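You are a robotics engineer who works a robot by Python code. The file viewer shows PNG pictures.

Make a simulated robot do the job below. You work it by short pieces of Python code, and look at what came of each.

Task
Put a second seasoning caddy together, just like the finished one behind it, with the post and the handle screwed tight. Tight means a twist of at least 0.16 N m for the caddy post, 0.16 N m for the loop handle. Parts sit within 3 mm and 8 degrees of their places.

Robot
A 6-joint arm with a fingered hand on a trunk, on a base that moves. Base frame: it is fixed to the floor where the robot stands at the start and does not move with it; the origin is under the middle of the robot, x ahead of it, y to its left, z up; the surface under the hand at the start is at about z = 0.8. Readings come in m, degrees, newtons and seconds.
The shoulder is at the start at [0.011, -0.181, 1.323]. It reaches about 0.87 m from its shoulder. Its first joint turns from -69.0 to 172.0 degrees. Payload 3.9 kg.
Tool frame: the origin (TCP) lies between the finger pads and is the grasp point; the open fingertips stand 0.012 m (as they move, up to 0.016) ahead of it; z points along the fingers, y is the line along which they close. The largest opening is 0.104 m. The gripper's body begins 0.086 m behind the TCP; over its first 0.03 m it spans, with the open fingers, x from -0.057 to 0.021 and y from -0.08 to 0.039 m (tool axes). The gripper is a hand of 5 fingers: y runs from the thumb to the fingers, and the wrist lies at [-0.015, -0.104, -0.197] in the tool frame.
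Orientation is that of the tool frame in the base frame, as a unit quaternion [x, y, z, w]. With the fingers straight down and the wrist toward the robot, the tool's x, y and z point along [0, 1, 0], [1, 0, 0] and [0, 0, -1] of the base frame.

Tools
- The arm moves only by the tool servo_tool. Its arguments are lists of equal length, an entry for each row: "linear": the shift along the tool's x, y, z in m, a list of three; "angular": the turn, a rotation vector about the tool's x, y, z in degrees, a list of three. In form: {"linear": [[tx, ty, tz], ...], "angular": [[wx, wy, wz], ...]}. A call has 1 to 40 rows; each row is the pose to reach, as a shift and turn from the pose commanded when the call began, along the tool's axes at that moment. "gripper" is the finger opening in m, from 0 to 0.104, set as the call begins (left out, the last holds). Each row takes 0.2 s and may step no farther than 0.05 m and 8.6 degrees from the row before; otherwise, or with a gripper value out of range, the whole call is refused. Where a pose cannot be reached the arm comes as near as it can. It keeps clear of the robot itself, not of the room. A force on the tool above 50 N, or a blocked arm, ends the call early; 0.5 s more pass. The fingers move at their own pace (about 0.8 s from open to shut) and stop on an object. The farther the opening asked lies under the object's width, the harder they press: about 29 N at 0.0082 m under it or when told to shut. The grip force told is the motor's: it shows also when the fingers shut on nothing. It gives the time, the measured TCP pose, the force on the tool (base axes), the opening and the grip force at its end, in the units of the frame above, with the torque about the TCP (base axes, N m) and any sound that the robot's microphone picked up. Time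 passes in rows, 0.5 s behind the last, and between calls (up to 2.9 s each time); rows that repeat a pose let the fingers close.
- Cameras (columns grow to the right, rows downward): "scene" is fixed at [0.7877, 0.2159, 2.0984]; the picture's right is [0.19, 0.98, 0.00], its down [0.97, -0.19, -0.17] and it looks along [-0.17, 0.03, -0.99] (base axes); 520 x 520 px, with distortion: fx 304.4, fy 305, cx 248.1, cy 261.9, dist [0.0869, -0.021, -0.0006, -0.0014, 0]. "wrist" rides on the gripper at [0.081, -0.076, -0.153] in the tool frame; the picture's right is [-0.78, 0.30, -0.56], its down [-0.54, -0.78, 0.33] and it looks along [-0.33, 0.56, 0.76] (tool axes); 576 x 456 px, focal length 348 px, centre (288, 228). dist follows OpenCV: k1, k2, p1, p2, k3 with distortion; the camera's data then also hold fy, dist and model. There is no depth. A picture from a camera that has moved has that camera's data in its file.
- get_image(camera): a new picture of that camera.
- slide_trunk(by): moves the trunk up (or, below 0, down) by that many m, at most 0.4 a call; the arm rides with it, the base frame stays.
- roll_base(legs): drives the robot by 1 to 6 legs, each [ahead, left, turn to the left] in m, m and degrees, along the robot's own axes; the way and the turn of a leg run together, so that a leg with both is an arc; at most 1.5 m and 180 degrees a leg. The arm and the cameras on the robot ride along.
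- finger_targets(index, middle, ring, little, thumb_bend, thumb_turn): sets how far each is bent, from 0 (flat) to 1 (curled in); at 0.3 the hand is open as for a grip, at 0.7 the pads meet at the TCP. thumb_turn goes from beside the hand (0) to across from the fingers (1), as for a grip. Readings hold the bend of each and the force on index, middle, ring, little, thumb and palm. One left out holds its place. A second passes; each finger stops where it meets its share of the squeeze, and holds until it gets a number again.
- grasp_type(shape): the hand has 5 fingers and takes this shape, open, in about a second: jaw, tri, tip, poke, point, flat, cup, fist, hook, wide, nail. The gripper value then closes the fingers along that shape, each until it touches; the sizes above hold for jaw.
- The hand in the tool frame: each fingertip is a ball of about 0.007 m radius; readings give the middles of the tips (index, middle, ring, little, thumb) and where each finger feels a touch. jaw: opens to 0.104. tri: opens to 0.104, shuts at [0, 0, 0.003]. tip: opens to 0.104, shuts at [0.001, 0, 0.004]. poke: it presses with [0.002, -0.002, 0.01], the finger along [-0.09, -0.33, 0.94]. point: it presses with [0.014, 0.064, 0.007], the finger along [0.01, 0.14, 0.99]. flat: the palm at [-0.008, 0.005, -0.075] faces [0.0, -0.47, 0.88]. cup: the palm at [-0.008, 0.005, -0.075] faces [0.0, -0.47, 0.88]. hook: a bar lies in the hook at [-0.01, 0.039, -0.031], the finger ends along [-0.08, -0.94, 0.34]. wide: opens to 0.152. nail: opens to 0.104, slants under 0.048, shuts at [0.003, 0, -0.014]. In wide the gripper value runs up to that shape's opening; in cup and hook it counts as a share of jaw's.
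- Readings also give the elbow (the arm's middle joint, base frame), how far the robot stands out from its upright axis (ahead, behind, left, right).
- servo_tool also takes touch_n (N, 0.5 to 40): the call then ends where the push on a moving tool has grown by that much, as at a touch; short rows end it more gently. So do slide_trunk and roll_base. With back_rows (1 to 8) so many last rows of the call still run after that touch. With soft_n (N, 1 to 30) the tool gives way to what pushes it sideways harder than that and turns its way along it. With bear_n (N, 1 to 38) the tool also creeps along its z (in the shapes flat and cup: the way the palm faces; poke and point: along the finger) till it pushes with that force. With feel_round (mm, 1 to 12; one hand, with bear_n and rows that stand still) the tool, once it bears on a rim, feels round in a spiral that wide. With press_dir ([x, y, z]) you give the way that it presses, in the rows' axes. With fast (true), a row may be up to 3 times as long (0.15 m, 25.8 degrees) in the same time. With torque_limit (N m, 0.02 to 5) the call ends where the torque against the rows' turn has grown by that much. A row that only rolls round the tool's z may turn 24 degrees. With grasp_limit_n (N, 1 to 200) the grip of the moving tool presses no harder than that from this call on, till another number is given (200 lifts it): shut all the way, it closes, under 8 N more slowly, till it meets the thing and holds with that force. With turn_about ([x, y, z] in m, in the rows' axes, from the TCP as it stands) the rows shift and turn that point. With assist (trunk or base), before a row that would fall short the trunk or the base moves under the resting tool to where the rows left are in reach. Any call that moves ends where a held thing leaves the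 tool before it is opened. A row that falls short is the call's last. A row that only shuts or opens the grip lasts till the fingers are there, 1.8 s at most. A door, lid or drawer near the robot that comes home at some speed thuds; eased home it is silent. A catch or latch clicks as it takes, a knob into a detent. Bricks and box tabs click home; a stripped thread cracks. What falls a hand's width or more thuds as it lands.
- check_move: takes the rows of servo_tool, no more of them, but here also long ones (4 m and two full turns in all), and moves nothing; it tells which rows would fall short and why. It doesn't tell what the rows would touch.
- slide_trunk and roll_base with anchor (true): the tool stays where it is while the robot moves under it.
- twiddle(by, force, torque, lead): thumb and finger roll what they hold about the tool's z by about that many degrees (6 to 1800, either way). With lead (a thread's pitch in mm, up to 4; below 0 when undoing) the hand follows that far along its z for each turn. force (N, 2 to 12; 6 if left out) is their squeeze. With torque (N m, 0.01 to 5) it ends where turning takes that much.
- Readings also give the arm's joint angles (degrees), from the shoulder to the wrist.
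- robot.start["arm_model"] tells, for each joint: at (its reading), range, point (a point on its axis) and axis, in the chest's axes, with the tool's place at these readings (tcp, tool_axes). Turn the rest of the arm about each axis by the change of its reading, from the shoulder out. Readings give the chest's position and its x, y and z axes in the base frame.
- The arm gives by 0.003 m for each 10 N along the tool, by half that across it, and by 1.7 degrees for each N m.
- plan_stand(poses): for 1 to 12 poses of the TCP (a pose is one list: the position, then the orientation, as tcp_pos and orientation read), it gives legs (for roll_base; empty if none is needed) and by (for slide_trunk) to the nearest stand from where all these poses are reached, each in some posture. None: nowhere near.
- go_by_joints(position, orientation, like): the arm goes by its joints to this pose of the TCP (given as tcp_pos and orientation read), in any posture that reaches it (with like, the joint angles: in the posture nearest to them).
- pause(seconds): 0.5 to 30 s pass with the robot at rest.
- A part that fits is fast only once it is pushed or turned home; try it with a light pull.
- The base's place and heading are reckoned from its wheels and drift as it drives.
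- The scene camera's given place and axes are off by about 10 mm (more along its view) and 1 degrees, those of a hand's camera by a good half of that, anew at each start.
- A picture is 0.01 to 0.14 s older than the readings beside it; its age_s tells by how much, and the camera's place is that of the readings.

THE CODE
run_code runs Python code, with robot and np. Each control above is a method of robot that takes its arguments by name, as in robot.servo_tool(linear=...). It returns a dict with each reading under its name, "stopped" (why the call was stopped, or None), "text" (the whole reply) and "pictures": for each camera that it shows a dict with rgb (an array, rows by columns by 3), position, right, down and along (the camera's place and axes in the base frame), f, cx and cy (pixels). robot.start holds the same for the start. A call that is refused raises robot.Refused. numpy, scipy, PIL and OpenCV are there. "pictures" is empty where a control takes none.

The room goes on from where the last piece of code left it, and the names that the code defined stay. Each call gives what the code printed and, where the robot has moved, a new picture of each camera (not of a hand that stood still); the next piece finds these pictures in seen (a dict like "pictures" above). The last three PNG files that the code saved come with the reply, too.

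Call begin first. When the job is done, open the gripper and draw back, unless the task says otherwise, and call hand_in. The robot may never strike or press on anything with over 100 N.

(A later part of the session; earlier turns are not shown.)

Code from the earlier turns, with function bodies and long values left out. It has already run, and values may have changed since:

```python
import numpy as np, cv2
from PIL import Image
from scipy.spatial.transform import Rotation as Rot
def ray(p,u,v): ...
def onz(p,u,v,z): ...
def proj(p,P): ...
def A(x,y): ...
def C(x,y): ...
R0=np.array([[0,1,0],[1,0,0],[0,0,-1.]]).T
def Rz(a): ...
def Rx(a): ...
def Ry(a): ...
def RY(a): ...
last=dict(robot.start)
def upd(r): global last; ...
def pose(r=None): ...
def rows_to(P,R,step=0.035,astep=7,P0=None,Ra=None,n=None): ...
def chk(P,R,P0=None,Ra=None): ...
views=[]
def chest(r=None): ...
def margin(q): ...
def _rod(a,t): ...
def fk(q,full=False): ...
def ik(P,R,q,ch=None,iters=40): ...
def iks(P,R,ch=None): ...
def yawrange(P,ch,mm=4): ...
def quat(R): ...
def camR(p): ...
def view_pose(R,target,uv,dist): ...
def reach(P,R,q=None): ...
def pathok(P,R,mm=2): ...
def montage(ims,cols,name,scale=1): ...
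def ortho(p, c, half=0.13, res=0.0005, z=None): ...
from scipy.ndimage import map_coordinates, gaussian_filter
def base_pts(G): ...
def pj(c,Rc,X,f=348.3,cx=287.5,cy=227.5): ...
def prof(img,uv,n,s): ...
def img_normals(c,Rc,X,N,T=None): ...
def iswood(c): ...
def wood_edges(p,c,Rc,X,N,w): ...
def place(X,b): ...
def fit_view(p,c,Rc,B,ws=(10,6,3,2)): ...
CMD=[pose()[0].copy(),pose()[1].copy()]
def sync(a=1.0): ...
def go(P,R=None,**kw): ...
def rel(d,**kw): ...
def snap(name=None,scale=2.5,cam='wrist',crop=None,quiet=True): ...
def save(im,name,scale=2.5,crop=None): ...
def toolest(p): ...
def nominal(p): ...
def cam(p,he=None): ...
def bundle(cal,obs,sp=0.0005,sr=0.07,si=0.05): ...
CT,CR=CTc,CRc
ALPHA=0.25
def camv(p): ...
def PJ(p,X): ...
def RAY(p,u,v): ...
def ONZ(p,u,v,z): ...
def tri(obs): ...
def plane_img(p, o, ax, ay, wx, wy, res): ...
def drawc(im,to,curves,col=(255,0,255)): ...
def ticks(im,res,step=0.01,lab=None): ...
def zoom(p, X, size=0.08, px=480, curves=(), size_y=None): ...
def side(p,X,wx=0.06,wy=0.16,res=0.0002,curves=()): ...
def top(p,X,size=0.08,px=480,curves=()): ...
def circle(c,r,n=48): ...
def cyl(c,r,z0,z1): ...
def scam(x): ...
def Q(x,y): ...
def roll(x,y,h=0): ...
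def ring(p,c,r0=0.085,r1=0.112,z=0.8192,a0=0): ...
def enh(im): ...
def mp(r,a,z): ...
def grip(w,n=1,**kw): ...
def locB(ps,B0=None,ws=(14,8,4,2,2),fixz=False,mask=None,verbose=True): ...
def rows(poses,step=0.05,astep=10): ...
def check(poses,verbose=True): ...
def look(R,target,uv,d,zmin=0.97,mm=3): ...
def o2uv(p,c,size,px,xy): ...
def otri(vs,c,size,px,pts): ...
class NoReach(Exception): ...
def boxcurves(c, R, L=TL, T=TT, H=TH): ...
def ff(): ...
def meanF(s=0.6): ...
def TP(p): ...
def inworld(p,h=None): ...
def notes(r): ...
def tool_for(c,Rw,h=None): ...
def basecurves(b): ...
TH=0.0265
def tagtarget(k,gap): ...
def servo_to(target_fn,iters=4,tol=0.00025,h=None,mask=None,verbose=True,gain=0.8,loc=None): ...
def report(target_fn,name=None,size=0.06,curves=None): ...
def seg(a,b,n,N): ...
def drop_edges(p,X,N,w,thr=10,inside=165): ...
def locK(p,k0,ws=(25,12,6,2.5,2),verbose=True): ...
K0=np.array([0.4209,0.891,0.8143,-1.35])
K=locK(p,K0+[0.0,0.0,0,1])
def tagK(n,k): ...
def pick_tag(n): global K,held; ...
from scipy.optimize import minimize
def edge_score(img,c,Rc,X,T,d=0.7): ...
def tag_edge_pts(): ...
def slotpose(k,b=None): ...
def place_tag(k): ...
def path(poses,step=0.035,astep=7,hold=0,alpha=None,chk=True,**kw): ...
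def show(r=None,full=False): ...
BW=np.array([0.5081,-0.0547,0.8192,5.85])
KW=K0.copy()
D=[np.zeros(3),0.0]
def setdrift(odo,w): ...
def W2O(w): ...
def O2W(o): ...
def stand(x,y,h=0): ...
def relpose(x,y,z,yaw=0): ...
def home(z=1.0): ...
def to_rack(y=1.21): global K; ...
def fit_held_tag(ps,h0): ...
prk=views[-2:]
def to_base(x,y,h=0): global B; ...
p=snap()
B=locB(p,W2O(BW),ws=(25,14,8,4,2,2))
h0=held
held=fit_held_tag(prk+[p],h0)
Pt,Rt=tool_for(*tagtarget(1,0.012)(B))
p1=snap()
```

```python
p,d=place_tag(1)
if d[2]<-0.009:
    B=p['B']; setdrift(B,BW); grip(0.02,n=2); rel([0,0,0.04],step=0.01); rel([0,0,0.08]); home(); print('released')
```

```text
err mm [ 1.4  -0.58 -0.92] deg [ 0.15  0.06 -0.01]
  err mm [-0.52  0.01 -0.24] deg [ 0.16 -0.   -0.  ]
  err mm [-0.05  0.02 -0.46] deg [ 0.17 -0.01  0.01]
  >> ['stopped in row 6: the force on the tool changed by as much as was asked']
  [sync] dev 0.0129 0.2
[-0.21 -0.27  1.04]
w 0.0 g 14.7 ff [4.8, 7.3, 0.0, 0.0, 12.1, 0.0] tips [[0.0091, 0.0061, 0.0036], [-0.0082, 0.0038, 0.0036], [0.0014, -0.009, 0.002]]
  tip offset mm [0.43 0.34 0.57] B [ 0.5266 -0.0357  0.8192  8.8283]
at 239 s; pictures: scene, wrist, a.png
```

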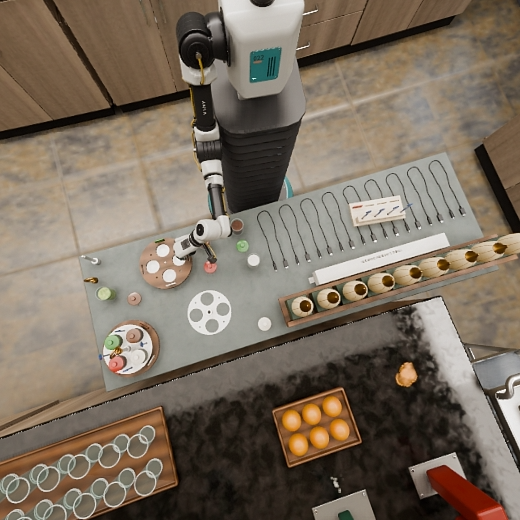

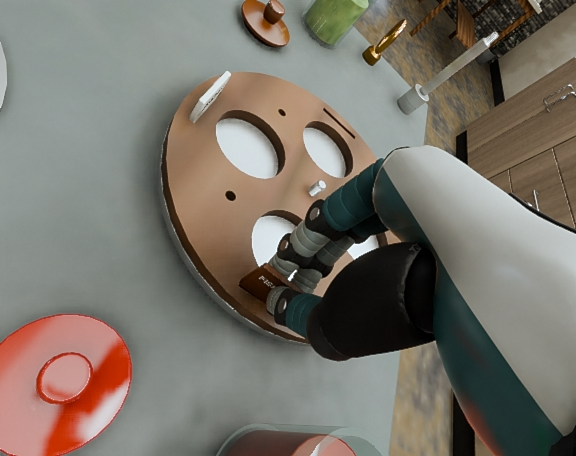

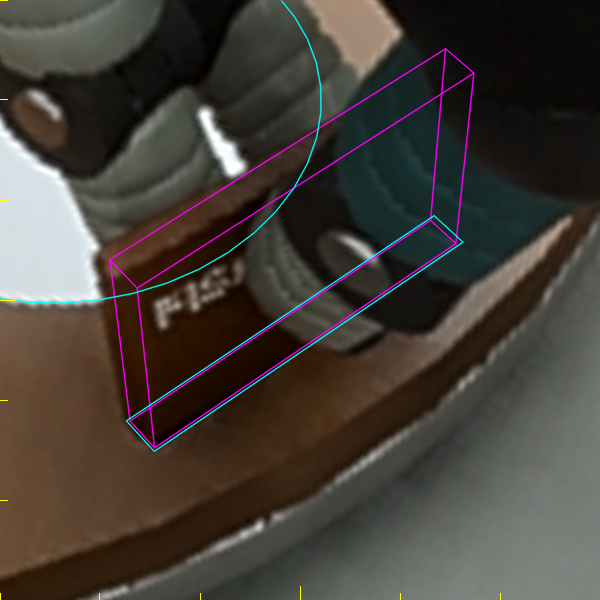

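```python
rel([0,0,0.012],step=0.003,hold=2); pa=snap()
rel([0,0,0.06],step=0.02,hold=2); pb=snap(); ff()
def fit_held_tag(ps,h0,sig=(3,1.0,0.3,1.0,3,4.),rolls=(0,)):
    X,T=tag_edge_pts(); imgs=[gaussian_filter(p['rgb'].astype(float),(0.5,0.5,0)) for p in ps]; piv=np.array([0,0,-0.006])
    def mk(x):
        Rr=Rot.from_rotvec(np.radians(x[3:])).as_matrix(); R=h0['R']@Rr
        return dict(c=h0['c']+h0['R']@(piv+x[:3]*1e-3)-R@piv,R=R,tip=h0['tip'])
    sig=np.array(sig)
    def cost(x):
        h=mk(x); return -np.mean([edge_score(im,CT,CR,h['c']+X@h['R'].T,T@h['R'].T).mean() for im in imgs])+0.05*np.sum((x/sig)**2)
    st=sorted([(cost(np.array([a,l,0,r,b,c_])),a,l,r,b,c_) for a in np.arange(-3,3.1,0.5) for l in (-1.2,0,1.2) for r in rolls for b in (-3,0,3) for c_ in (-6,-3,0,3,6)])[:4]
    best=min([minimize(cost,np.array([a,l,0,r,b,c_],float),method='Powell',options=dict(xtol=0.01,ftol=1e-4)) for _,a,l,r,b,c_ in st],key=lambda s:s.fun)
    print('held fit',best.x.round(2),round(best.fun,2)); return mk(best.x)
held=fit_held_tag([pa,pb],h0,(3,1.5,0.5,2,3,4),(-2,0,2))
br=lambda im: np.clip(255*(im/255.)**0.7,0,255).astype(np.uint8)
montage([br(zoom(q,inworld(q)[0]-[0,0,0.012],0.06,480,cv)) for q,cv in ((pa,[]),(pa,boxcurves(*inworld(pa),H=TH)),(pb,boxcurves(*inworld(pb),H=TH)))],3,'b.png')
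```

```text
w 0.0 g 14.3 ff [5.0, 7.1, 0.0, 0.0, 12.0, 0.0] tips [[0.0091, 0.0061, 0.0036], [-0.0082, 0.0038, 0.0036], [0.0014, -0.009, 0.002]]
held fit [-0.34 -0.33 -0.09 -0.51  2.63 -8.67] -7.59
at 242 s; pictures: scene, wrist, b.png
```

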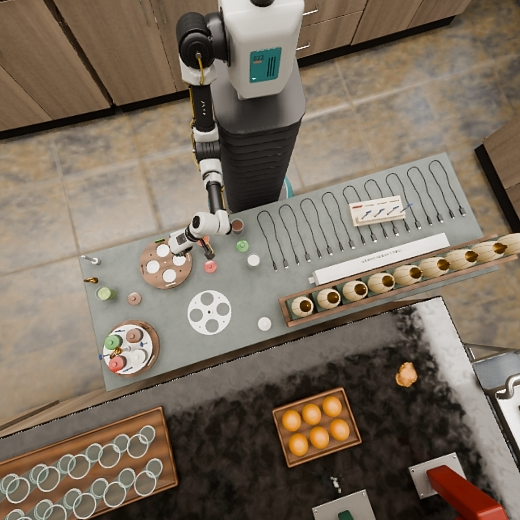

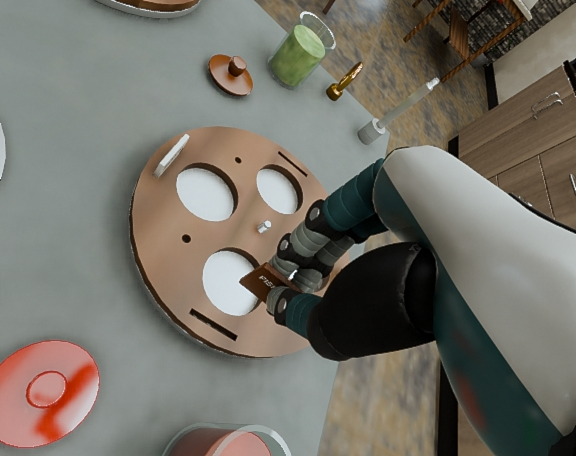

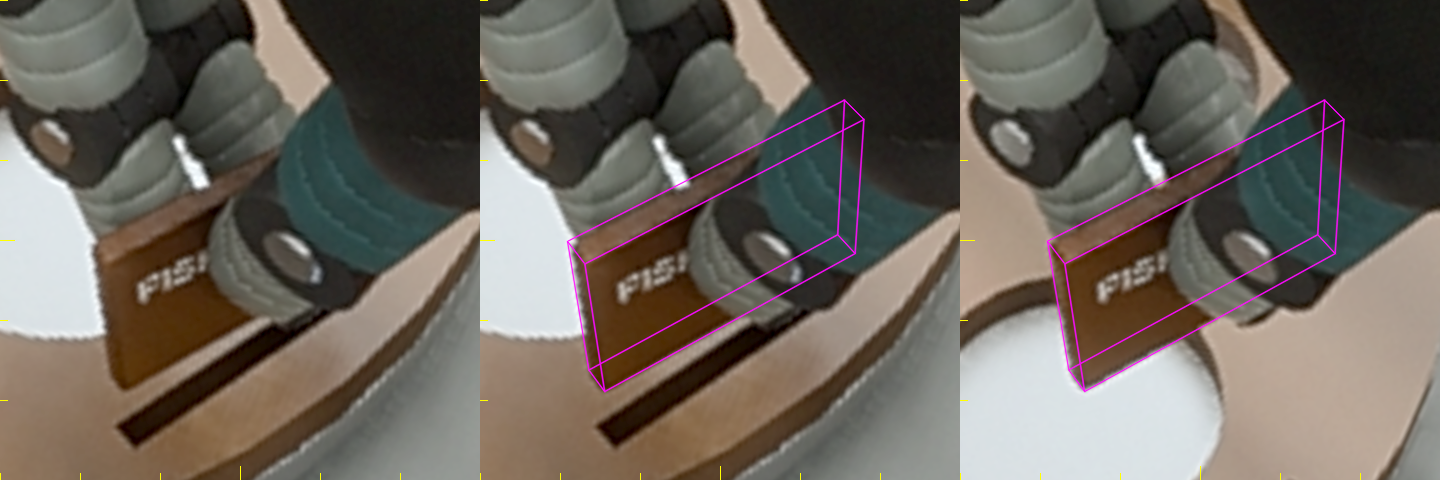

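```python
rel([0.10,0.03,0.05],hold=2); pc_=snap()
hh=fit_held_tag([pc_],h0,(3,1.5,0.5,2,3,6),(-2,0,2))
def rawcrop(p,cv,box=(232,252,312,312),s=9):
    im=np.ascontiguousarray(np.array(Image.fromarray(br(p['rgb'])[box[1]:box[3],box[0]:box[2]]).resize(((box[2]-box[0])*s,(box[3]-box[1])*s),Image.BICUBIC)))
    drawc(im,lambda X:(PJ(p,X)-[box[0],box[1]]+0.5)*s-0.5,cv); return im
montage([rawcrop(pc_,[]),rawcrop(pc_,boxcurves(*inworld(pc_,hh),H=TH))],2,'b.png')
```

```text
held fit [-0.72 -0.15  0.03  0.57  2.68 -7.36] -8.51
at 243 s; pictures: scene, wrist, b.png
```

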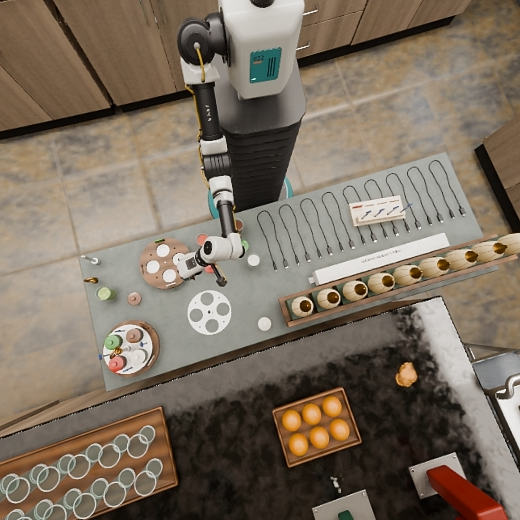

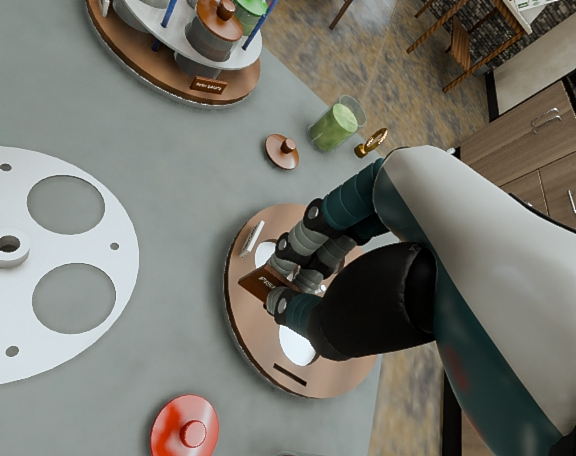

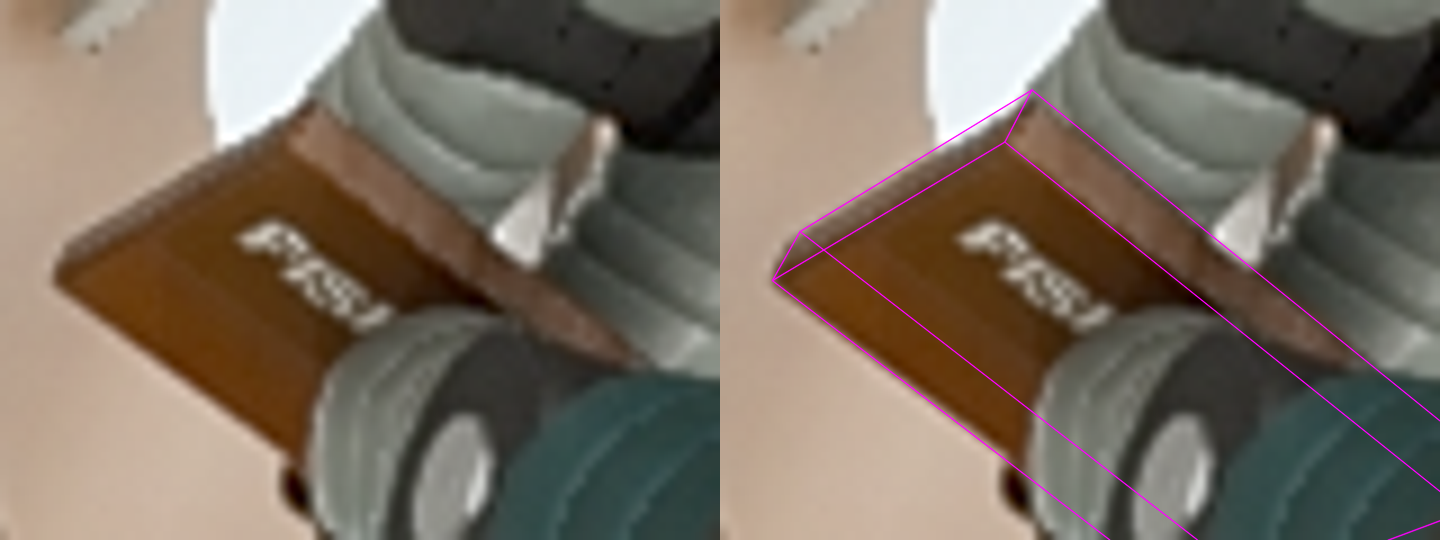

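```python
TT=0.0035; TL=0.039
def boxcurves(c,R,L=None,T=None,H=None):
    L=L or TL;T=T or TT;H=H or TH
    V=lambda a,b,h: np.array(c)+R@[a*T/2,b*L/2,-h*H]
    out=[np.array([V(-1,-1,h),V(1,-1,h),V(1,1,h),V(-1,1,h),V(-1,-1,h)]) for h in (0,1)]
    out+=[np.array([V(a,b,0),V(a,b,1)]) for a in (-1,1) for b in (-1,1)]
    return out
held=fit_held_tag([pc_,pa,pb],h0,(3,1.5,0.5,2,3,6),(-2,0,2))
def tagtarget2(k,depth,roll,inset):
    # the visible (left) bottom corner leads: it is inset from the slot's end and depth under the top
    def f(b):
        c,Rw=slotpose(k,b); Rt=Rw@Rx(-roll)
        corner=c+Rw@[0,TL/2-inset,0]-[0,0,depth]
        return corner-Rt@[0,TL/2,-TH],Rt
    return f
held['tip']=np.array([0,TL/2,-TH])
Pt,Rt=tool_for(*tagtarget2(1,-0.004,6,0.001)(B))
path([(Pt+[0,0,0.04],Rt),(Pt+[0,0,0.006],Rt),(Pt,Rt)],hold=3)
p=servo_to(tagtarget2(1,-0.002,6,0.001),6)
montage([rawcrop(p,[]),rawcrop(p,boxcurves(*inworld(p))+[(c,(0,255,255)) for c in basecurves(p['B'])])],2,'b.png')
```

```text
held fit [-0.72  0.25  0.05 -0.45  2.76 -8.73] -8.02
  err mm [ 0.77  0.42 -2.3 ] deg [-0.24 -0.2  -0.03]
  err mm [-0.11 -0.04 -0.68] deg [-0.34 -0.2  -0.11]
at 246 s; pictures: scene, wrist, b.png
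```

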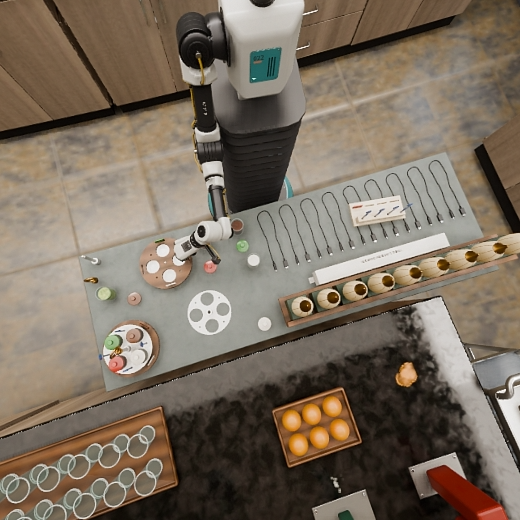

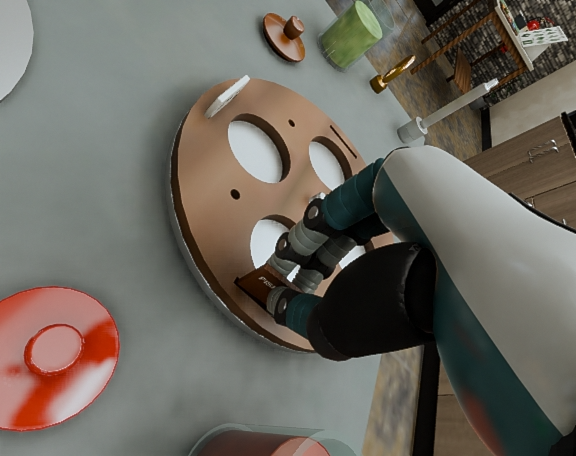

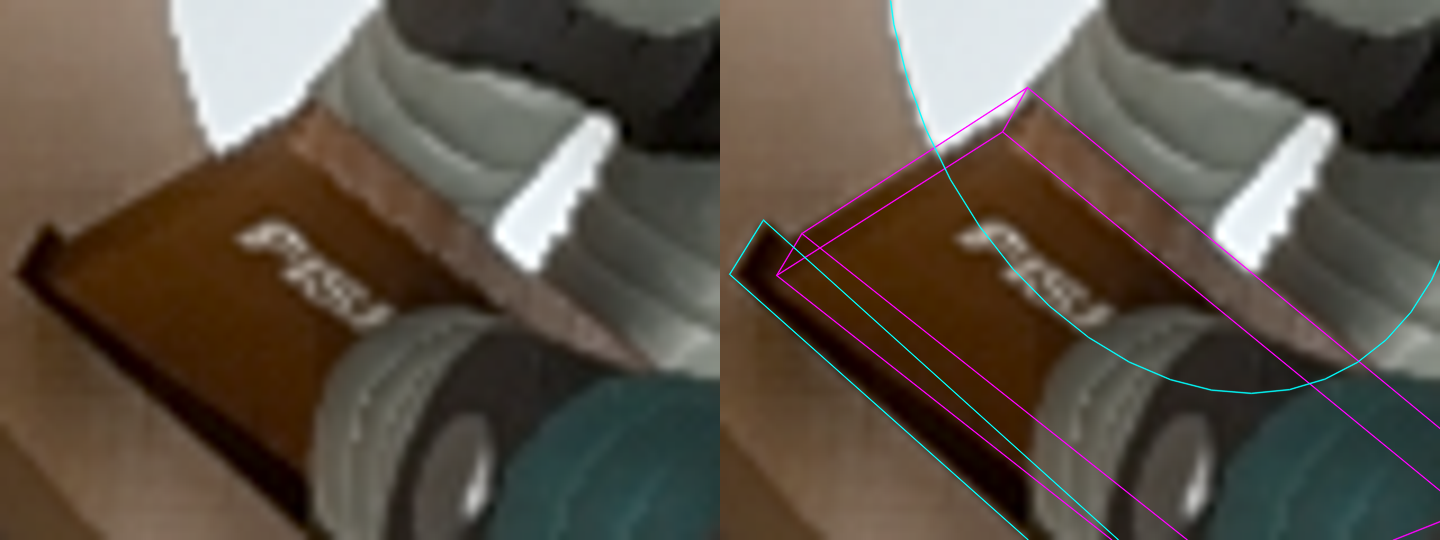

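```python
def tilt_in(k,p,roll=6):
    b=p['B']; P,R=TP(p); dP=CMD[0]-P; dR=CMD[1]@R.T
    def cmd(t): 
        Pt,Rt=tool_for(*t(b)); return Pt+dP,dR@Rt
    seq=[cmd(tagtarget2(k,0.003,roll,0.001)),cmd(tagtarget2(k,0.003,roll,0.0)),cmd(tagtarget2(k,0.0035,0,0.0)),cmd(tagtarget2(k,0.013,0,0.0))]
    path(seq,step=0.001,astep=1,touch_n=2.8,chk=False); print(meanF()); ff()
    return report(tagtarget(k,0),'a.png')
p,d=tilt_in(1,p)
```

```text
>> ['stopped in row 22: the force on the tool changed by as much as was asked']
  [sync] dev 0.0050 0.1
[ 0.75 -0.29 -0.02]
w 0.0014 g 14.2 ff [6.4, 6.3, 0.1, 0.0, 12.1, 0.0] tips [[0.0089, 0.0059, 0.0035], [-0.0081, 0.0037, 0.0043], [-0.0001, -0.0083, 0.0017]]
  tip offset mm [-0.02  0.36 -9.16] B [ 0.5271 -0.0354  0.8192  8.8298]
at 251 s; pictures: scene, wrist, a.png
```

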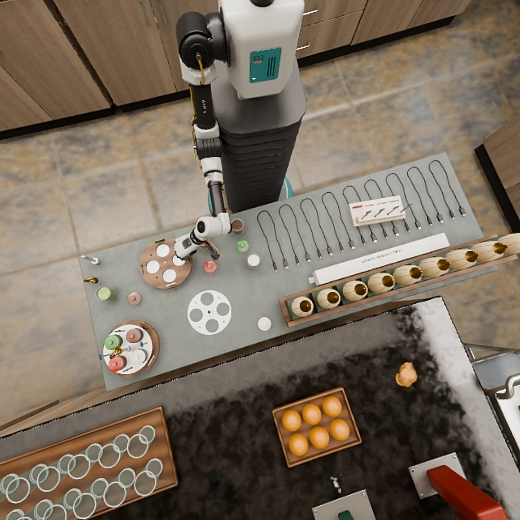

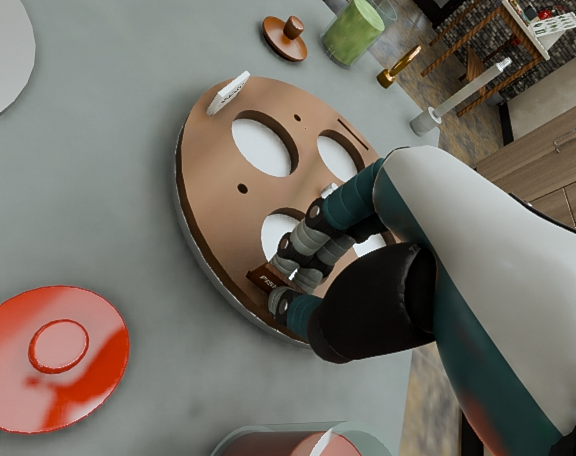

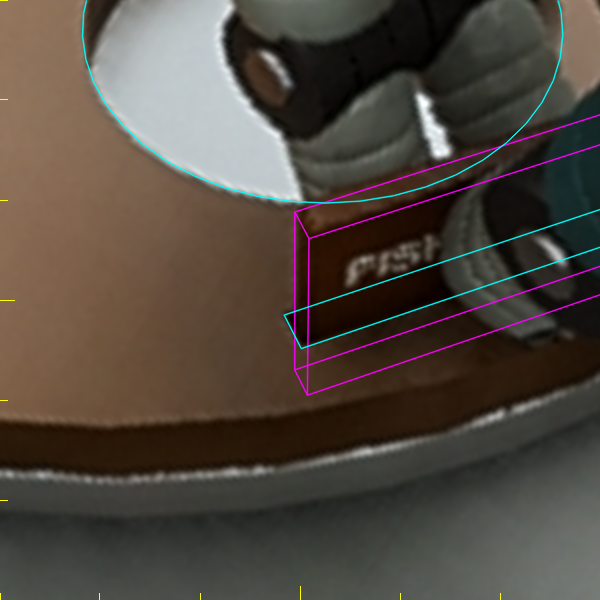

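```python
B=p['B']; setdrift(B,BW); grip(0.02,n=2); rel([0,0,0.04],step=0.01); rel([0,0,0.08]); home()
to_rack(1.15)
pick_tag('red'); prk=views[-2:]; h0=held
held=fit_held_tag(prk,h0,(3,1.0,0.3,1,3,5))
montage([rawcrop(prk[1],[]),rawcrop(prk[1],boxcurves(*inworld(prk[1])))],2,'a.png',0.7)
```

```text
base [-0.117, 1.1234, 3.3] None []
locK [0.393  0.8984 0.8143 1.9853] n 104 inl 103 med 0.10
locK [0.3929 0.8983 0.8142 2.0976] n 87 inl 86 med 0.11
d [ 0.0013 -0.0001 -0.0236]
locK [0.3931 0.8975 0.8134 2.0487] n 75 inl 75 med 0.08
w 0.0 g 14.2 ff [6.3, 6.3, 0.0, 0.0, 13.5, 0.0] tips [[0.0091, 0.0059, 0.0041], [-0.0089, 0.0068, 0.0035], [-0.0003, -0.0063, 0.0034]]
[-0.58 -0.45  0.04]
[-0.0002 -0.0005 -0.0028]
w 0.0 g 13.9 ff [7.0, 6.2, 0.1, 0.0, 13.3, 0.1] tips [[0.0079, 0.0065, 0.0043], [-0.0089, 0.0068, 0.0035], [-0.0003, -0.0057, 0.0035]]
held fit [ 2.33 -0.2   0.    0.07  3.2  -0.18] -8.22
at 276 s; pictures: scene, wrist, a.png
```

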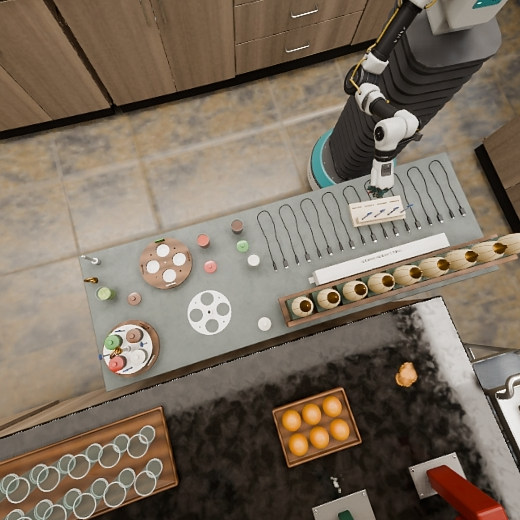

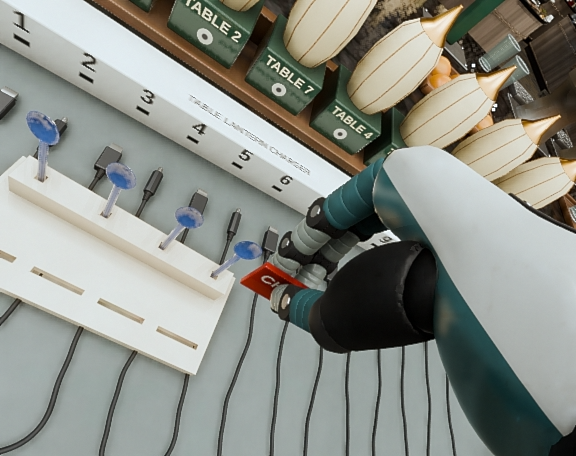

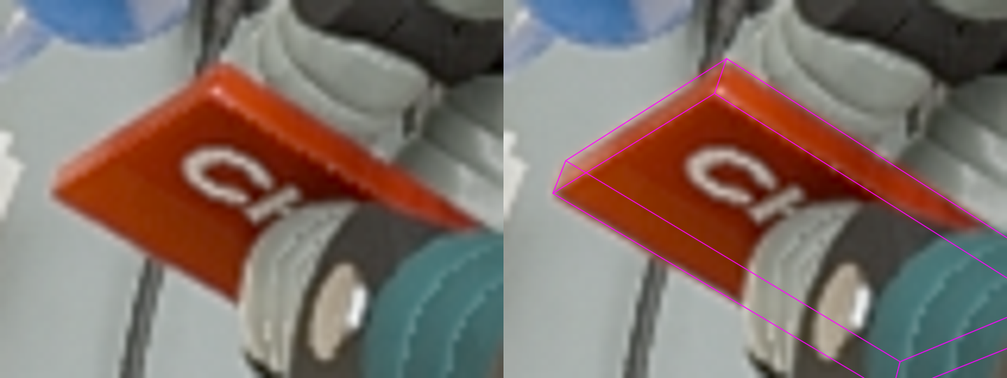

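```python
home(); stand(0.03,0.24,0); SYAW={0:0,1:-90,2:0,3:-90}
p=snap(); B=locB(p,W2O(BW),ws=(25,14,8,4,2,2)); setdrift(B,BW)
held['tip']=np.array([0,TL/2,-TH])
Pt,Rt=tool_for(*tagtarget2(3,-0.004,6,0.001)(B))
path([(Pt+[0,0,0.08],Rt),(Pt+[0,0,0.012],Rt)],hold=2); p1=snap()
held=fit_held_tag([p,p1],h0,(3,1.0,0.3,1,3,5)); held['tip']=np.array([0,TL/2,-TH])
Pt,Rt=tool_for(*tagtarget2(3,-0.004,6,0.001)(B)); go(Pt,Rt,hold=3)
p=servo_to(tagtarget2(3,-0.002,6,0.001),6)
montage([rawcrop(p,[]),rawcrop(p,boxcurves(*inworld(p))+[(c,(0,255,255)) for c in basecurves(p['B'])])],2,'b.png',0.7)
p,d=tilt_in(3,p)
```

```text
base [0.0538, 0.2412, 4.7] None []
locB [ 0.544  -0.0367  0.819   9.6776] n 224 inl 207 med 0.14
held fit [ 1.9  -0.58  0.05  0.14  2.37  1.37] -7.77
  err mm [ 1.32  2.5  -2.04] deg [0.16 0.21 0.03]
  err mm [-0.39 -0.05 -0.37] deg [ 0.18  0.2  -0.22]
  err mm [-0.23  0.16 -0.33] deg [ 0.19  0.2  -0.22]
  err mm [ 0.75 -0.15 -0.42] deg [ 0.2   0.18 -0.23]
  err mm [ 0.56 -0.26 -0.27] deg [ 0.19  0.18 -0.24]
  err mm [-0.54  0.51 -0.55] deg [ 0.13  0.19 -0.24]
  >> ['stopped in row 22: the force on the tool changed by as much as was asked']
  [sync] dev 0.0050 0.3
[0.11 0.27 0.32]
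w 0.0 g 13.8 ff [7.0, 6.0, 0.1, 0.1, 13.4, 0.1] tips [[0.0093, 0.0068, 0.004], [-0.0094, 0.0078, 0.0038], [-0.0003, -0.0062, 0.0024]]
  tip offset mm [ -0.81  -0.11 -10.49] B [ 0.545  -0.0353  0.8205  9.6962]
at 297 s; pictures: scene, wrist, b.png, a.png
```

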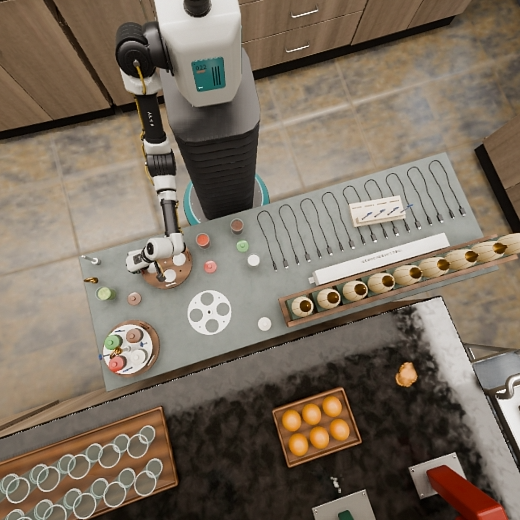

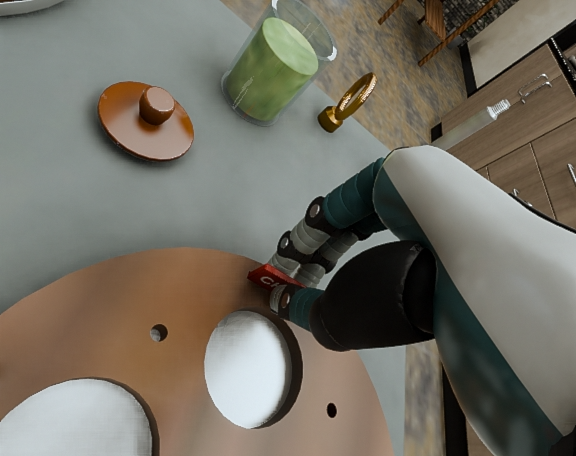

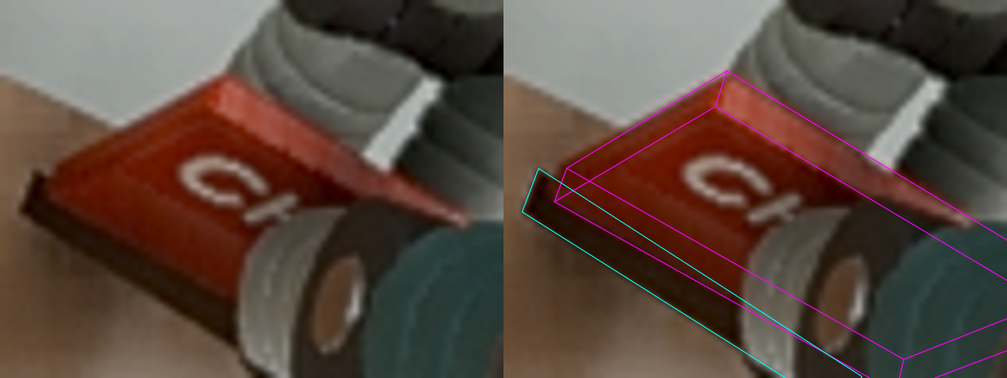

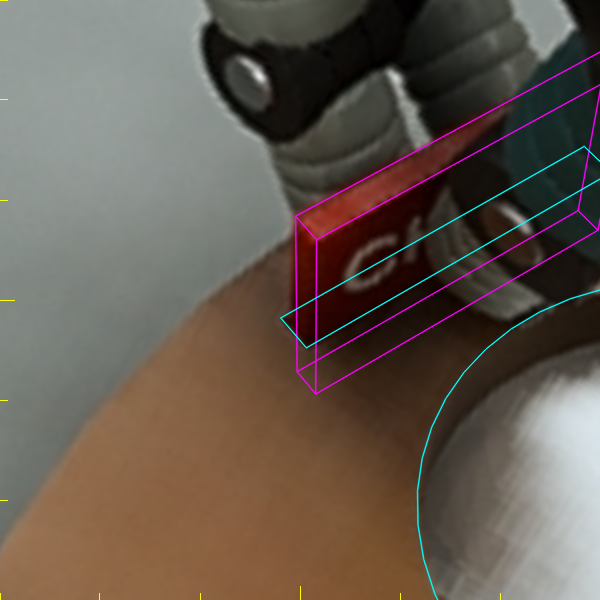

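```python
B=p['B']; setdrift(B,BW); grip(0.02,n=2); rel([0,0,0.04],step=0.01); rel([0,0,0.08]); home()
stand(0.0,0.17,0); upd(robot.grasp_type(shape='tip')); grip(0.04)
go(W2O([0.47,-0.17,1.0]),RY(10),hold=2); p=snap(); B=locB(p,W2O(BW),ws=(25,14,8,4,2,2)); setdrift(B,BW)
PO=W2O([0.4507,-0.3363,0.918])
go(PO+[-0.02,0.03,0.06],RY(-45),hold=2); v1=snap()
go(PO+[0,0,0.03],RY(10),hold=2); v2=snap()
def postcurves(c,z0=0.79): return cyl(c,0.013,z0,z0+0.029)+cyl(c,0.006,z0+0.029,z0+0.115)+[circle([c[0],c[1],z0+0.128],0.003)]
montage([zoom(v,[PO[0],PO[1],0.855],0.06,360,postcurves(PO),size_y=0.12) for v in (v1,v2)],2,'a.png')
```

```text
base [0.0192, 0.1569, 3.8] None []
locB [ 0.5446 -0.0362  0.8189  9.6561] n 215 inl 203 med 0.13
at 316 s; pictures: scene, wrist, a.png
```

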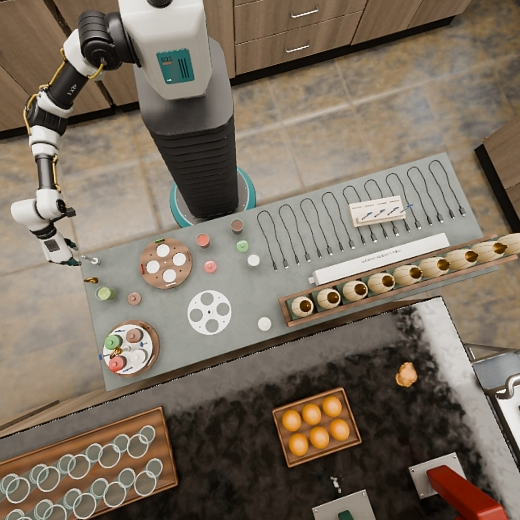

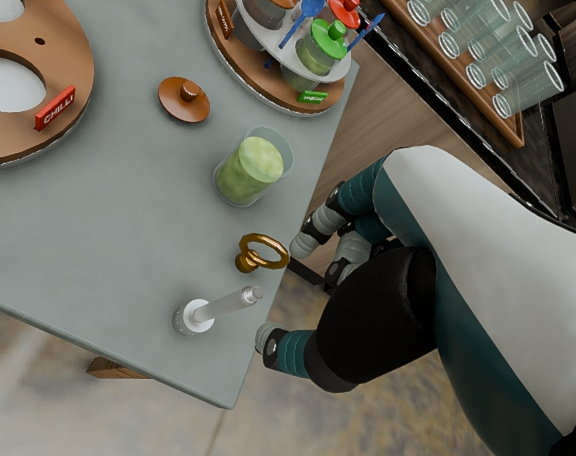

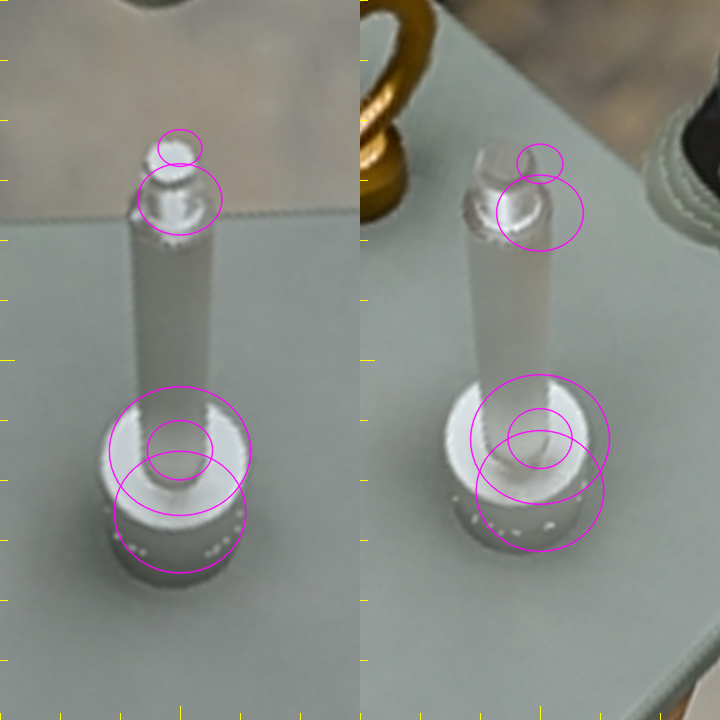

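```python
def ringpts(r,z,n=32,a0=0,a1=360):
    a=np.radians(np.linspace(a0,a1,n,endpoint=(a1-a0)<360)); return np.stack([r*np.cos(a),r*np.sin(a),np.full(n,z)],1),np.stack([-np.sin(a),np.cos(a),0*a],1)
def silh(c,axis_p,r,z0,z1,n=12):
    d=np.array(axis_p[:2])-c[:2]; L=np.linalg.norm(d); d/=L; t=np.array([-d[1],d[0]]); s=r/L
    X=[]
    for sg in (-1,1):
        o=r*(sg*t*np.sqrt(1-s*s)-d*s); X+=[[o[0],o[1],z] for z in np.linspace(z0,z1,n)]
    return np.array(X),np.tile([0,0,1.],(2*n,1))
def fit_round(ps,c0,rings,sil=(),rng=0.006,fitz=False,step=0.001,verbose=True):
    imgs=[gaussian_filter(p['rgb'].astype(float),(0.6,0.6,0)) for p in ps]; cams=[camv(p) for p in ps]; c0=np.array(c0,float)
    mods=[]
    for c,Rc in cams:
        parts=[ringpts(*r) for r in rings]+[silh(c,c0,*s) for s in sil]; mods.append((np.vstack([a for a,b in parts]),np.vstack([b for a,b in parts])))
    def cost(x):
        o=c0+np.array([x[0],x[1],x[2] if fitz else 0])*1e-3
        return -np.mean([edge_score(im,c,Rc,X+o,T).mean() for im,(c,Rc),(X,T) in zip(imgs,cams,mods)])
    g=np.arange(-rng,rng+1e-9,step)*1e3
    st=min([(cost([a,b,0]),a,b) for a in g for b in g])
    s=minimize(cost,[st[1],st[2],0],method='Nelder-Mead',options=dict(xatol=0.02,fatol=1e-3,initial_simplex=np.array([st[1],st[2],0])+np.vstack([np.zeros(3),np.eye(3)*0.6])))
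    o=c0+np.array([s.x[0],s.x[1],s.x[2] if fitz else 0])*1e-3
    if verbose: print('fit',o,'shift',((o-c0)*1e3).round(1),'score %.1f'%-s.fun)
    return o
prings=[(0.013,0.029)]; psil=[(0.006,0.04,0.11),(0.013,0.003,0.026,5)]
PF=fit_round([v1,v2],[PO[0],PO[1],0.79],prings,psil,fitz=True); print(O2W(PF))
fit_round([v1],PF,prings,psil); fit_round([v2],PF,prings,psil)
fit_round([views[16],views[9]],[0.4507,-0.3363,0.79],prings,psil,fitz=True)
lr=[(0.027,0.0)]
L0=fit_round([views[i] for i in (5,6,7,15)],[0.634,-0.205,0.80],lr,fitz=True); L1=fit_round([v1,v2],W2O(L0),lr); print(O2W(L1))
montage([zoom(v,[PF[0],PF[1],0.855],0.06,300,postcurves(PF,PF[2]),size_y=0.12) for v in (v1,v2)],2,'a.png')
```

```text
fit [ 0.5065 -0.316   0.7963] shift [0.5 4.9 6.3] score 6.8
[ 0.4515 -0.3314  0.7963]
fit [ 0.5064 -0.3158  0.7963] shift [-0.1  0.2  0. ] score 7.0
fit [ 0.5067 -0.3162  0.7963] shift [ 0.2 -0.2  0. ] score 6.8
fit [ 0.4502 -0.3347  0.7927] shift [-0.5  1.6  2.7] score 6.5
fit [ 0.6306 -0.2037  0.8081] shift [-3.4  1.3  8.1] score 7.8
fit [ 0.6782 -0.1747  0.8081] shift [1.5 2.  0. ] score 6.2
[ 0.6323 -0.2018  0.8081]
at 316 s; pictures: a.png
```

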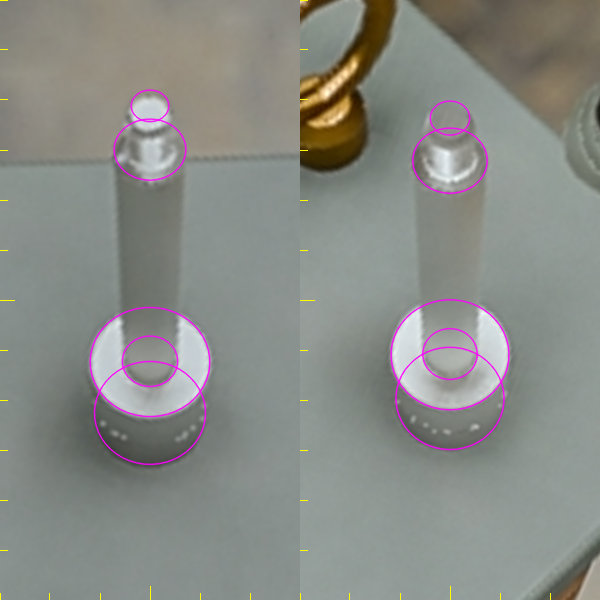

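```python
P,R=TP(v2); off=CMD[0]-P; print(off)
grip(0.034)
go([PF[0],PF[1],0.945],RY(10)); go([PF[0],PF[1],0.899],touch_n=3,hold=2); p0=snap()
pf=fit_round([p0],PF,prings,[(0.006,0.04,0.08)],rng=0.002,step=0.0005); P,R=TP(p0); print('post in tool',R.T@(pf-P))
d=pf-P; d[2]=0
if np.linalg.norm(d)>0.0006:
    rel(d*0.9,hold=2); p0=snap(); pf=fit_round([p0],PF,prings,[(0.006,0.04,0.08)],rng=0.002,step=0.0005); P,R=TP(p0); print('post in tool',R.T@(pf-P))
grip(0.0,n=4,grasp_limit_n=12); ff(); print(last.get('touch'),meanF())
held=dict(c=R.T@(pf-P),R=R.T.copy(),tip=np.zeros(3))
rel([0,0,0.02],step=0.005,hold=2); p1=snap(); ff(); print(meanF())
def wc(curves,c,Rw): return [np.array(c)+cv@Rw.T for cv in curves]
PC=postcurves([0,0],0)
montage([zoom(q,inworld(q)[0]+[0,0,0.06],0.06,360,wc(PC,*inworld(q)),size_y=0.12) for q in (p0,p1)],2,'a.png')
```

```text
[-0.0012  0.0003 -0.001 ]
fit [ 0.5075 -0.3153  0.7963] shift [1.  0.7 0. ] score 6.9
post in tool [-0.001  -0.001   0.1021]
fit [ 0.5067 -0.3164  0.7963] shift [ 0.2 -0.4  0. ] score 6.6
post in tool [0.0003 0.0004 0.1029]
w 0.007 g 11.6 ff [10.4, 0.0, 0.0, 0.0, 10.3, 0.0] tips [[0.0017, 0.0099, 0.0038], [-0.0079, -0.002, -0.0576], [0.0, -0.0121, 0.0028]]
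[[0.0014, 0.0047, 0.0034], None, None, None, [0.0009, -0.0067, 0.0027]] [ 0.06 -0.1  -0.04]
w 0.007 g 11.7 ff [10.7, 0.0, 0.1, 0.0, 10.7, 0.0] tips [[0.0017, 0.0099, 0.0038], [-0.0086, -0.0022, -0.0589], [0.0009, -0.0116, 0.0028]]
[ 0.13  0.06 -2.38]
at 326 s; pictures: scene, wrist, a.png
```

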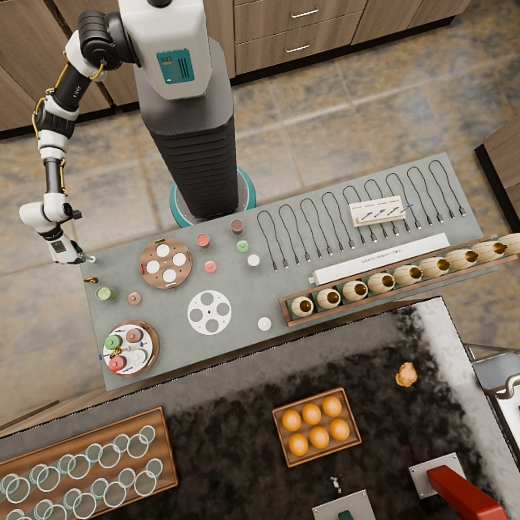

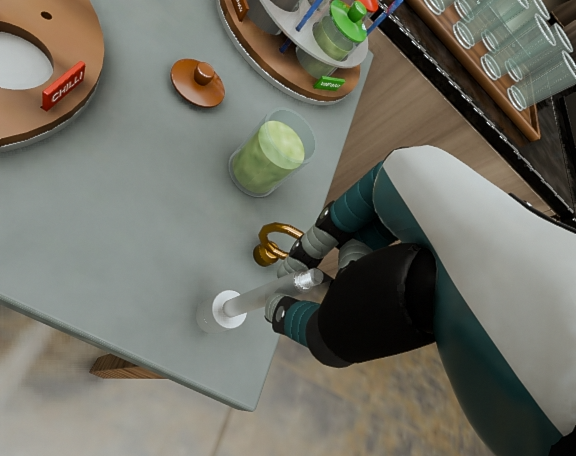

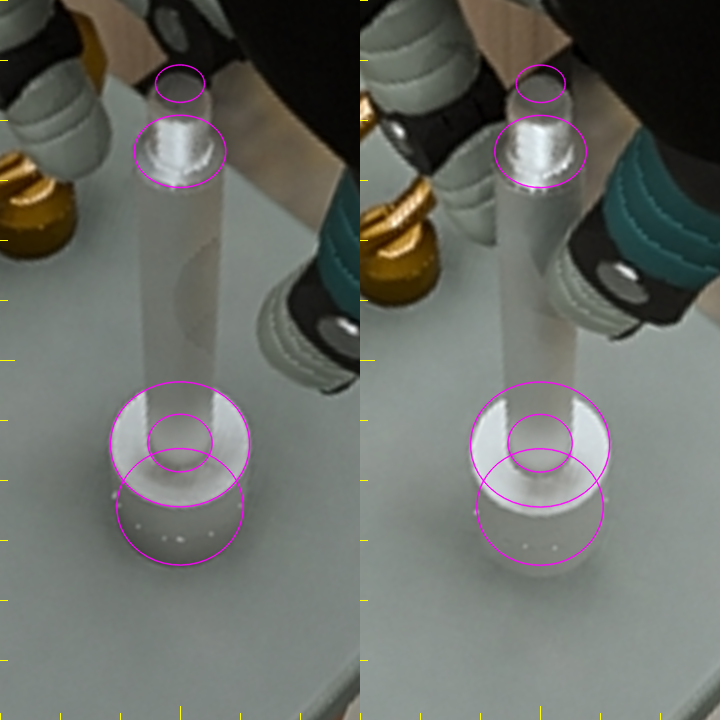

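```python
def fit_held_round(ps,h0,rings,sil,piv,sig=(1.5,1.5,0.4,2,2),rng=3):
    imgs=[gaussian_filter(p['rgb'].astype(float),(0.5,0.5,0)) for p in ps]; piv=np.array([0,0,piv])
    cl=h0['R'].T@(CT-h0['c'])
    parts=[ringpts(*r) for r in rings]+[silh(cl,np.zeros(3),*s) for s in sil]; X=np.vstack([a for a,b in parts]);T=np.vstack([b for a,b in parts])
    def mk(x):
        R=h0['R']@Rot.from_rotvec(np.radians([x[3],x[4],0])).as_matrix()
        return dict(c=h0['c']+h0['R']@(piv+x[:3]*1e-3)-R@piv,R=R,tip=h0['tip'])
    sig=np.array(sig)
    def cost(x):
        h=mk(x); return -np.mean([edge_score(im,CT,CR,h['c']+X@h['R'].T,T@h['R'].T).mean() for im in imgs])+0.05*np.sum((x/sig)**2)
    g=np.arange(-rng,rng+0.01,rng/3)
    st=sorted([(cost(np.array([a,b,0,c_,d])),a,b,c_,d) for a in (-1.2,0,1.2) for b in (-1.2,0,1.2) for c_ in g for d in g])[:4]
    best=min([minimize(cost,np.array([a,b,0,c_,d],float),method='Powell',options=dict(xtol=0.01,ftol=1e-4)) for _,a,b,c_,d in st],key=lambda s:s.fun)
    print('held fit',best.x.round(2),round(best.fun,2)); return mk(best.x)
h0=held
rel([0,0,0.065],step=0.02)
Bc=np.array(B[:3])
print(check([([Bc[0],Bc[1],0.985],RY(70)),([Bc[0],Bc[1],0.93],RY(70)),([Bc[0],Bc[1],0.93],RY(-40))]))
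go([Bc[0],Bc[1],0.985],RY(70),step=0.025,astep=5); go([Bc[0],Bc[1],0.95],hold=3); p=snap(); B=locB(p); ff(); show()
psil2=[(0.006,0.035,0.075,10),(0.006,0.104,0.113,3),(0.013,0.003,0.026,6)]
held=fit_held_round([p],h0,[(0.013,0.029)],psil2,0.1)
print(held['c'],held['R'][:,2])
montage([zoom(p,inworld(p)[0]+[0,0,0.05],0.06,360,cv,size_y=0.12) for cv in ([],wc(PC,*inworld(p)))],2,'a.png')
```

```text
CHECK would fall short: row 19, 20 (row 19: the arm would meet the robot's body; short by 0.0 m and 5.0 degrees; another posture of the arm reaches the last pose; with assist the robot looks for a place from which the rows are in reach)
False
locB [ 0.546  -0.0357  0.8187  9.8098] n 189 inl 172 med 0.13
w 0.0071 g 12.5 ff [10.6, 0.1, 0.0, 0.0, 10.8, 0.0] tips [[0.0017, 0.0099, 0.0038], [-0.0086, -0.0022, -0.0589], [0.0009, -0.0116, 0.0028]]
t 332.0 P [ 0.5452 -0.0351  0.9506] rpy [ 0.3  0.1 70.2] F [0.0, 0.1, -2.0] M [-0.01, -0.02, 0.01] w 0.0071 g 12.5 q [27, 14, 0, 88, 48, -97, -57]
held fit [ 0.4   0.07  0.05 -0.07  1.87] -6.85
[ 0.0007 -0.0024  0.1028] [-0.007   0.0336 -0.9994]
at 332 s; pictures: scene, wrist, a.png
```

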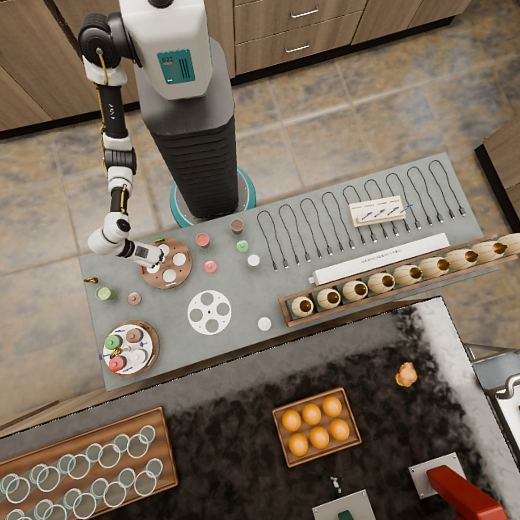

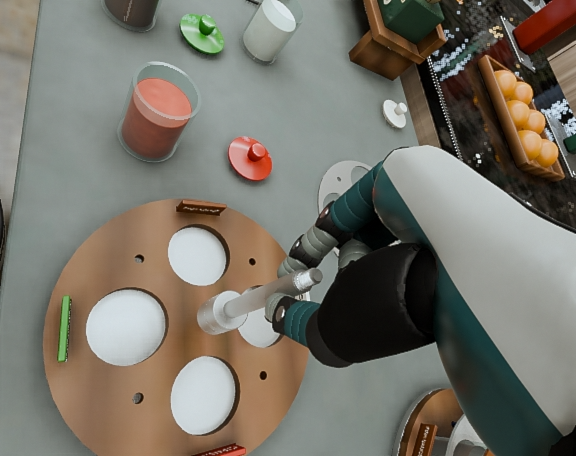

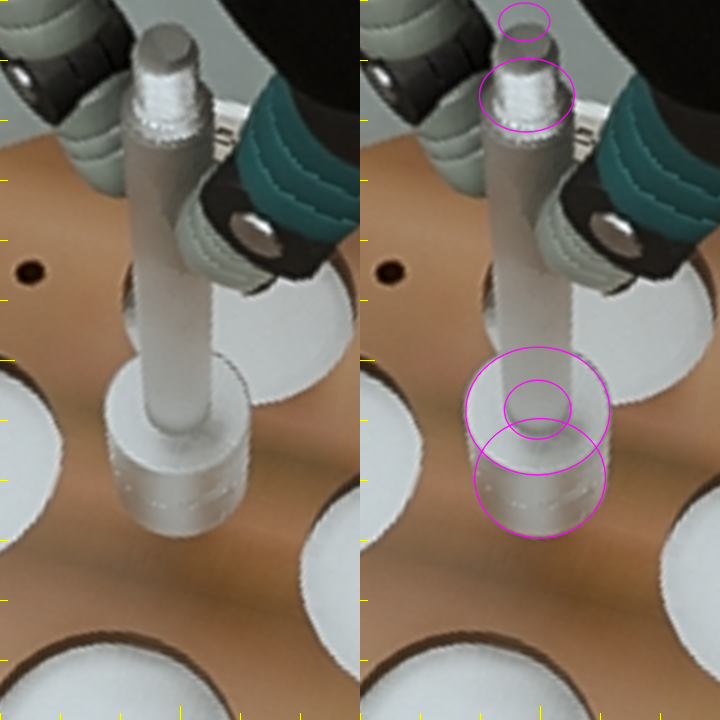

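```python
def upright(h,Rtool):
    # world pose of the part: upright, with the least turn from how the tool would hold it
    Rw=Rtool@h['R']; z=Rw[:,2]; ax=np.cross(z,[0,0,1.]); s=np.linalg.norm(ax)
    return Rot.from_rotvec(ax/(s+1e-12)*np.arcsin(s)).as_matrix()@Rw
Rpost=upright(held,RY(70))
def posttarget(gap): return lambda b:(np.array(b[:3])+[0,0,gap],Rpost)
Pt,Rt=tool_for(*posttarget(0.017)(B)); go(Pt,Rt,hold=3)
p=snap(); held=fit_held_round([p],h0,[(0.013,0.029)],psil2,0.1); Rpost=upright(held,RY(70))
p=servo_to(posttarget(0.015),6)
F0=meanF(); print(F0)
rel([0,0,-0.015],step=0.001,touch_n=3.5,chk=False); print(meanF()); ff()
p,d=report(posttarget(0),'a.png',0.08,curves=lambda q:wc(PC,*inworld(q)))
```

```text
held fit [-0.71  0.83 -0.09 -0.19  1.17] -7.39
  err mm [ 0.42 -0.11 -2.53] deg [-0.41  0.31 -0.08]
  err mm [ 0.44 -0.25  0.45] deg [-0.48  0.23 -0.09]
  err mm [ 0.44 -0.19  0.42] deg [-0.47  0.3  -0.09]
  err mm [ 0.35 -0.16  0.36] deg [-0.46  0.31 -0.09]
  err mm [-0.67  0.79 -0.15] deg [-0.43  0.27 -0.05]
  err mm [0.07 0.64 0.07] deg [-0.44  0.25 -0.06]
[ 0.19  0.01 -1.72]
  >> ['stopped in row 10: the force on the tool changed by as much as was asked']
  [sync] dev 0.0094 0.2
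[0.07 0.01 0.08]
w 0.0071 g 12.4 ff [11.1, 0.1, 0.1, 0.1, 11.1, 0.1] tips [[0.0017, 0.0099, 0.0038], [-0.0086, -0.0022, -0.0589], [0.0011, -0.0109, 0.0029]]
  tip offset mm [-0.05 -0.82  8.49] B [ 0.5453 -0.0358  0.8194  9.7546]
at 340 s; pictures: scene, wrist, a.png
```

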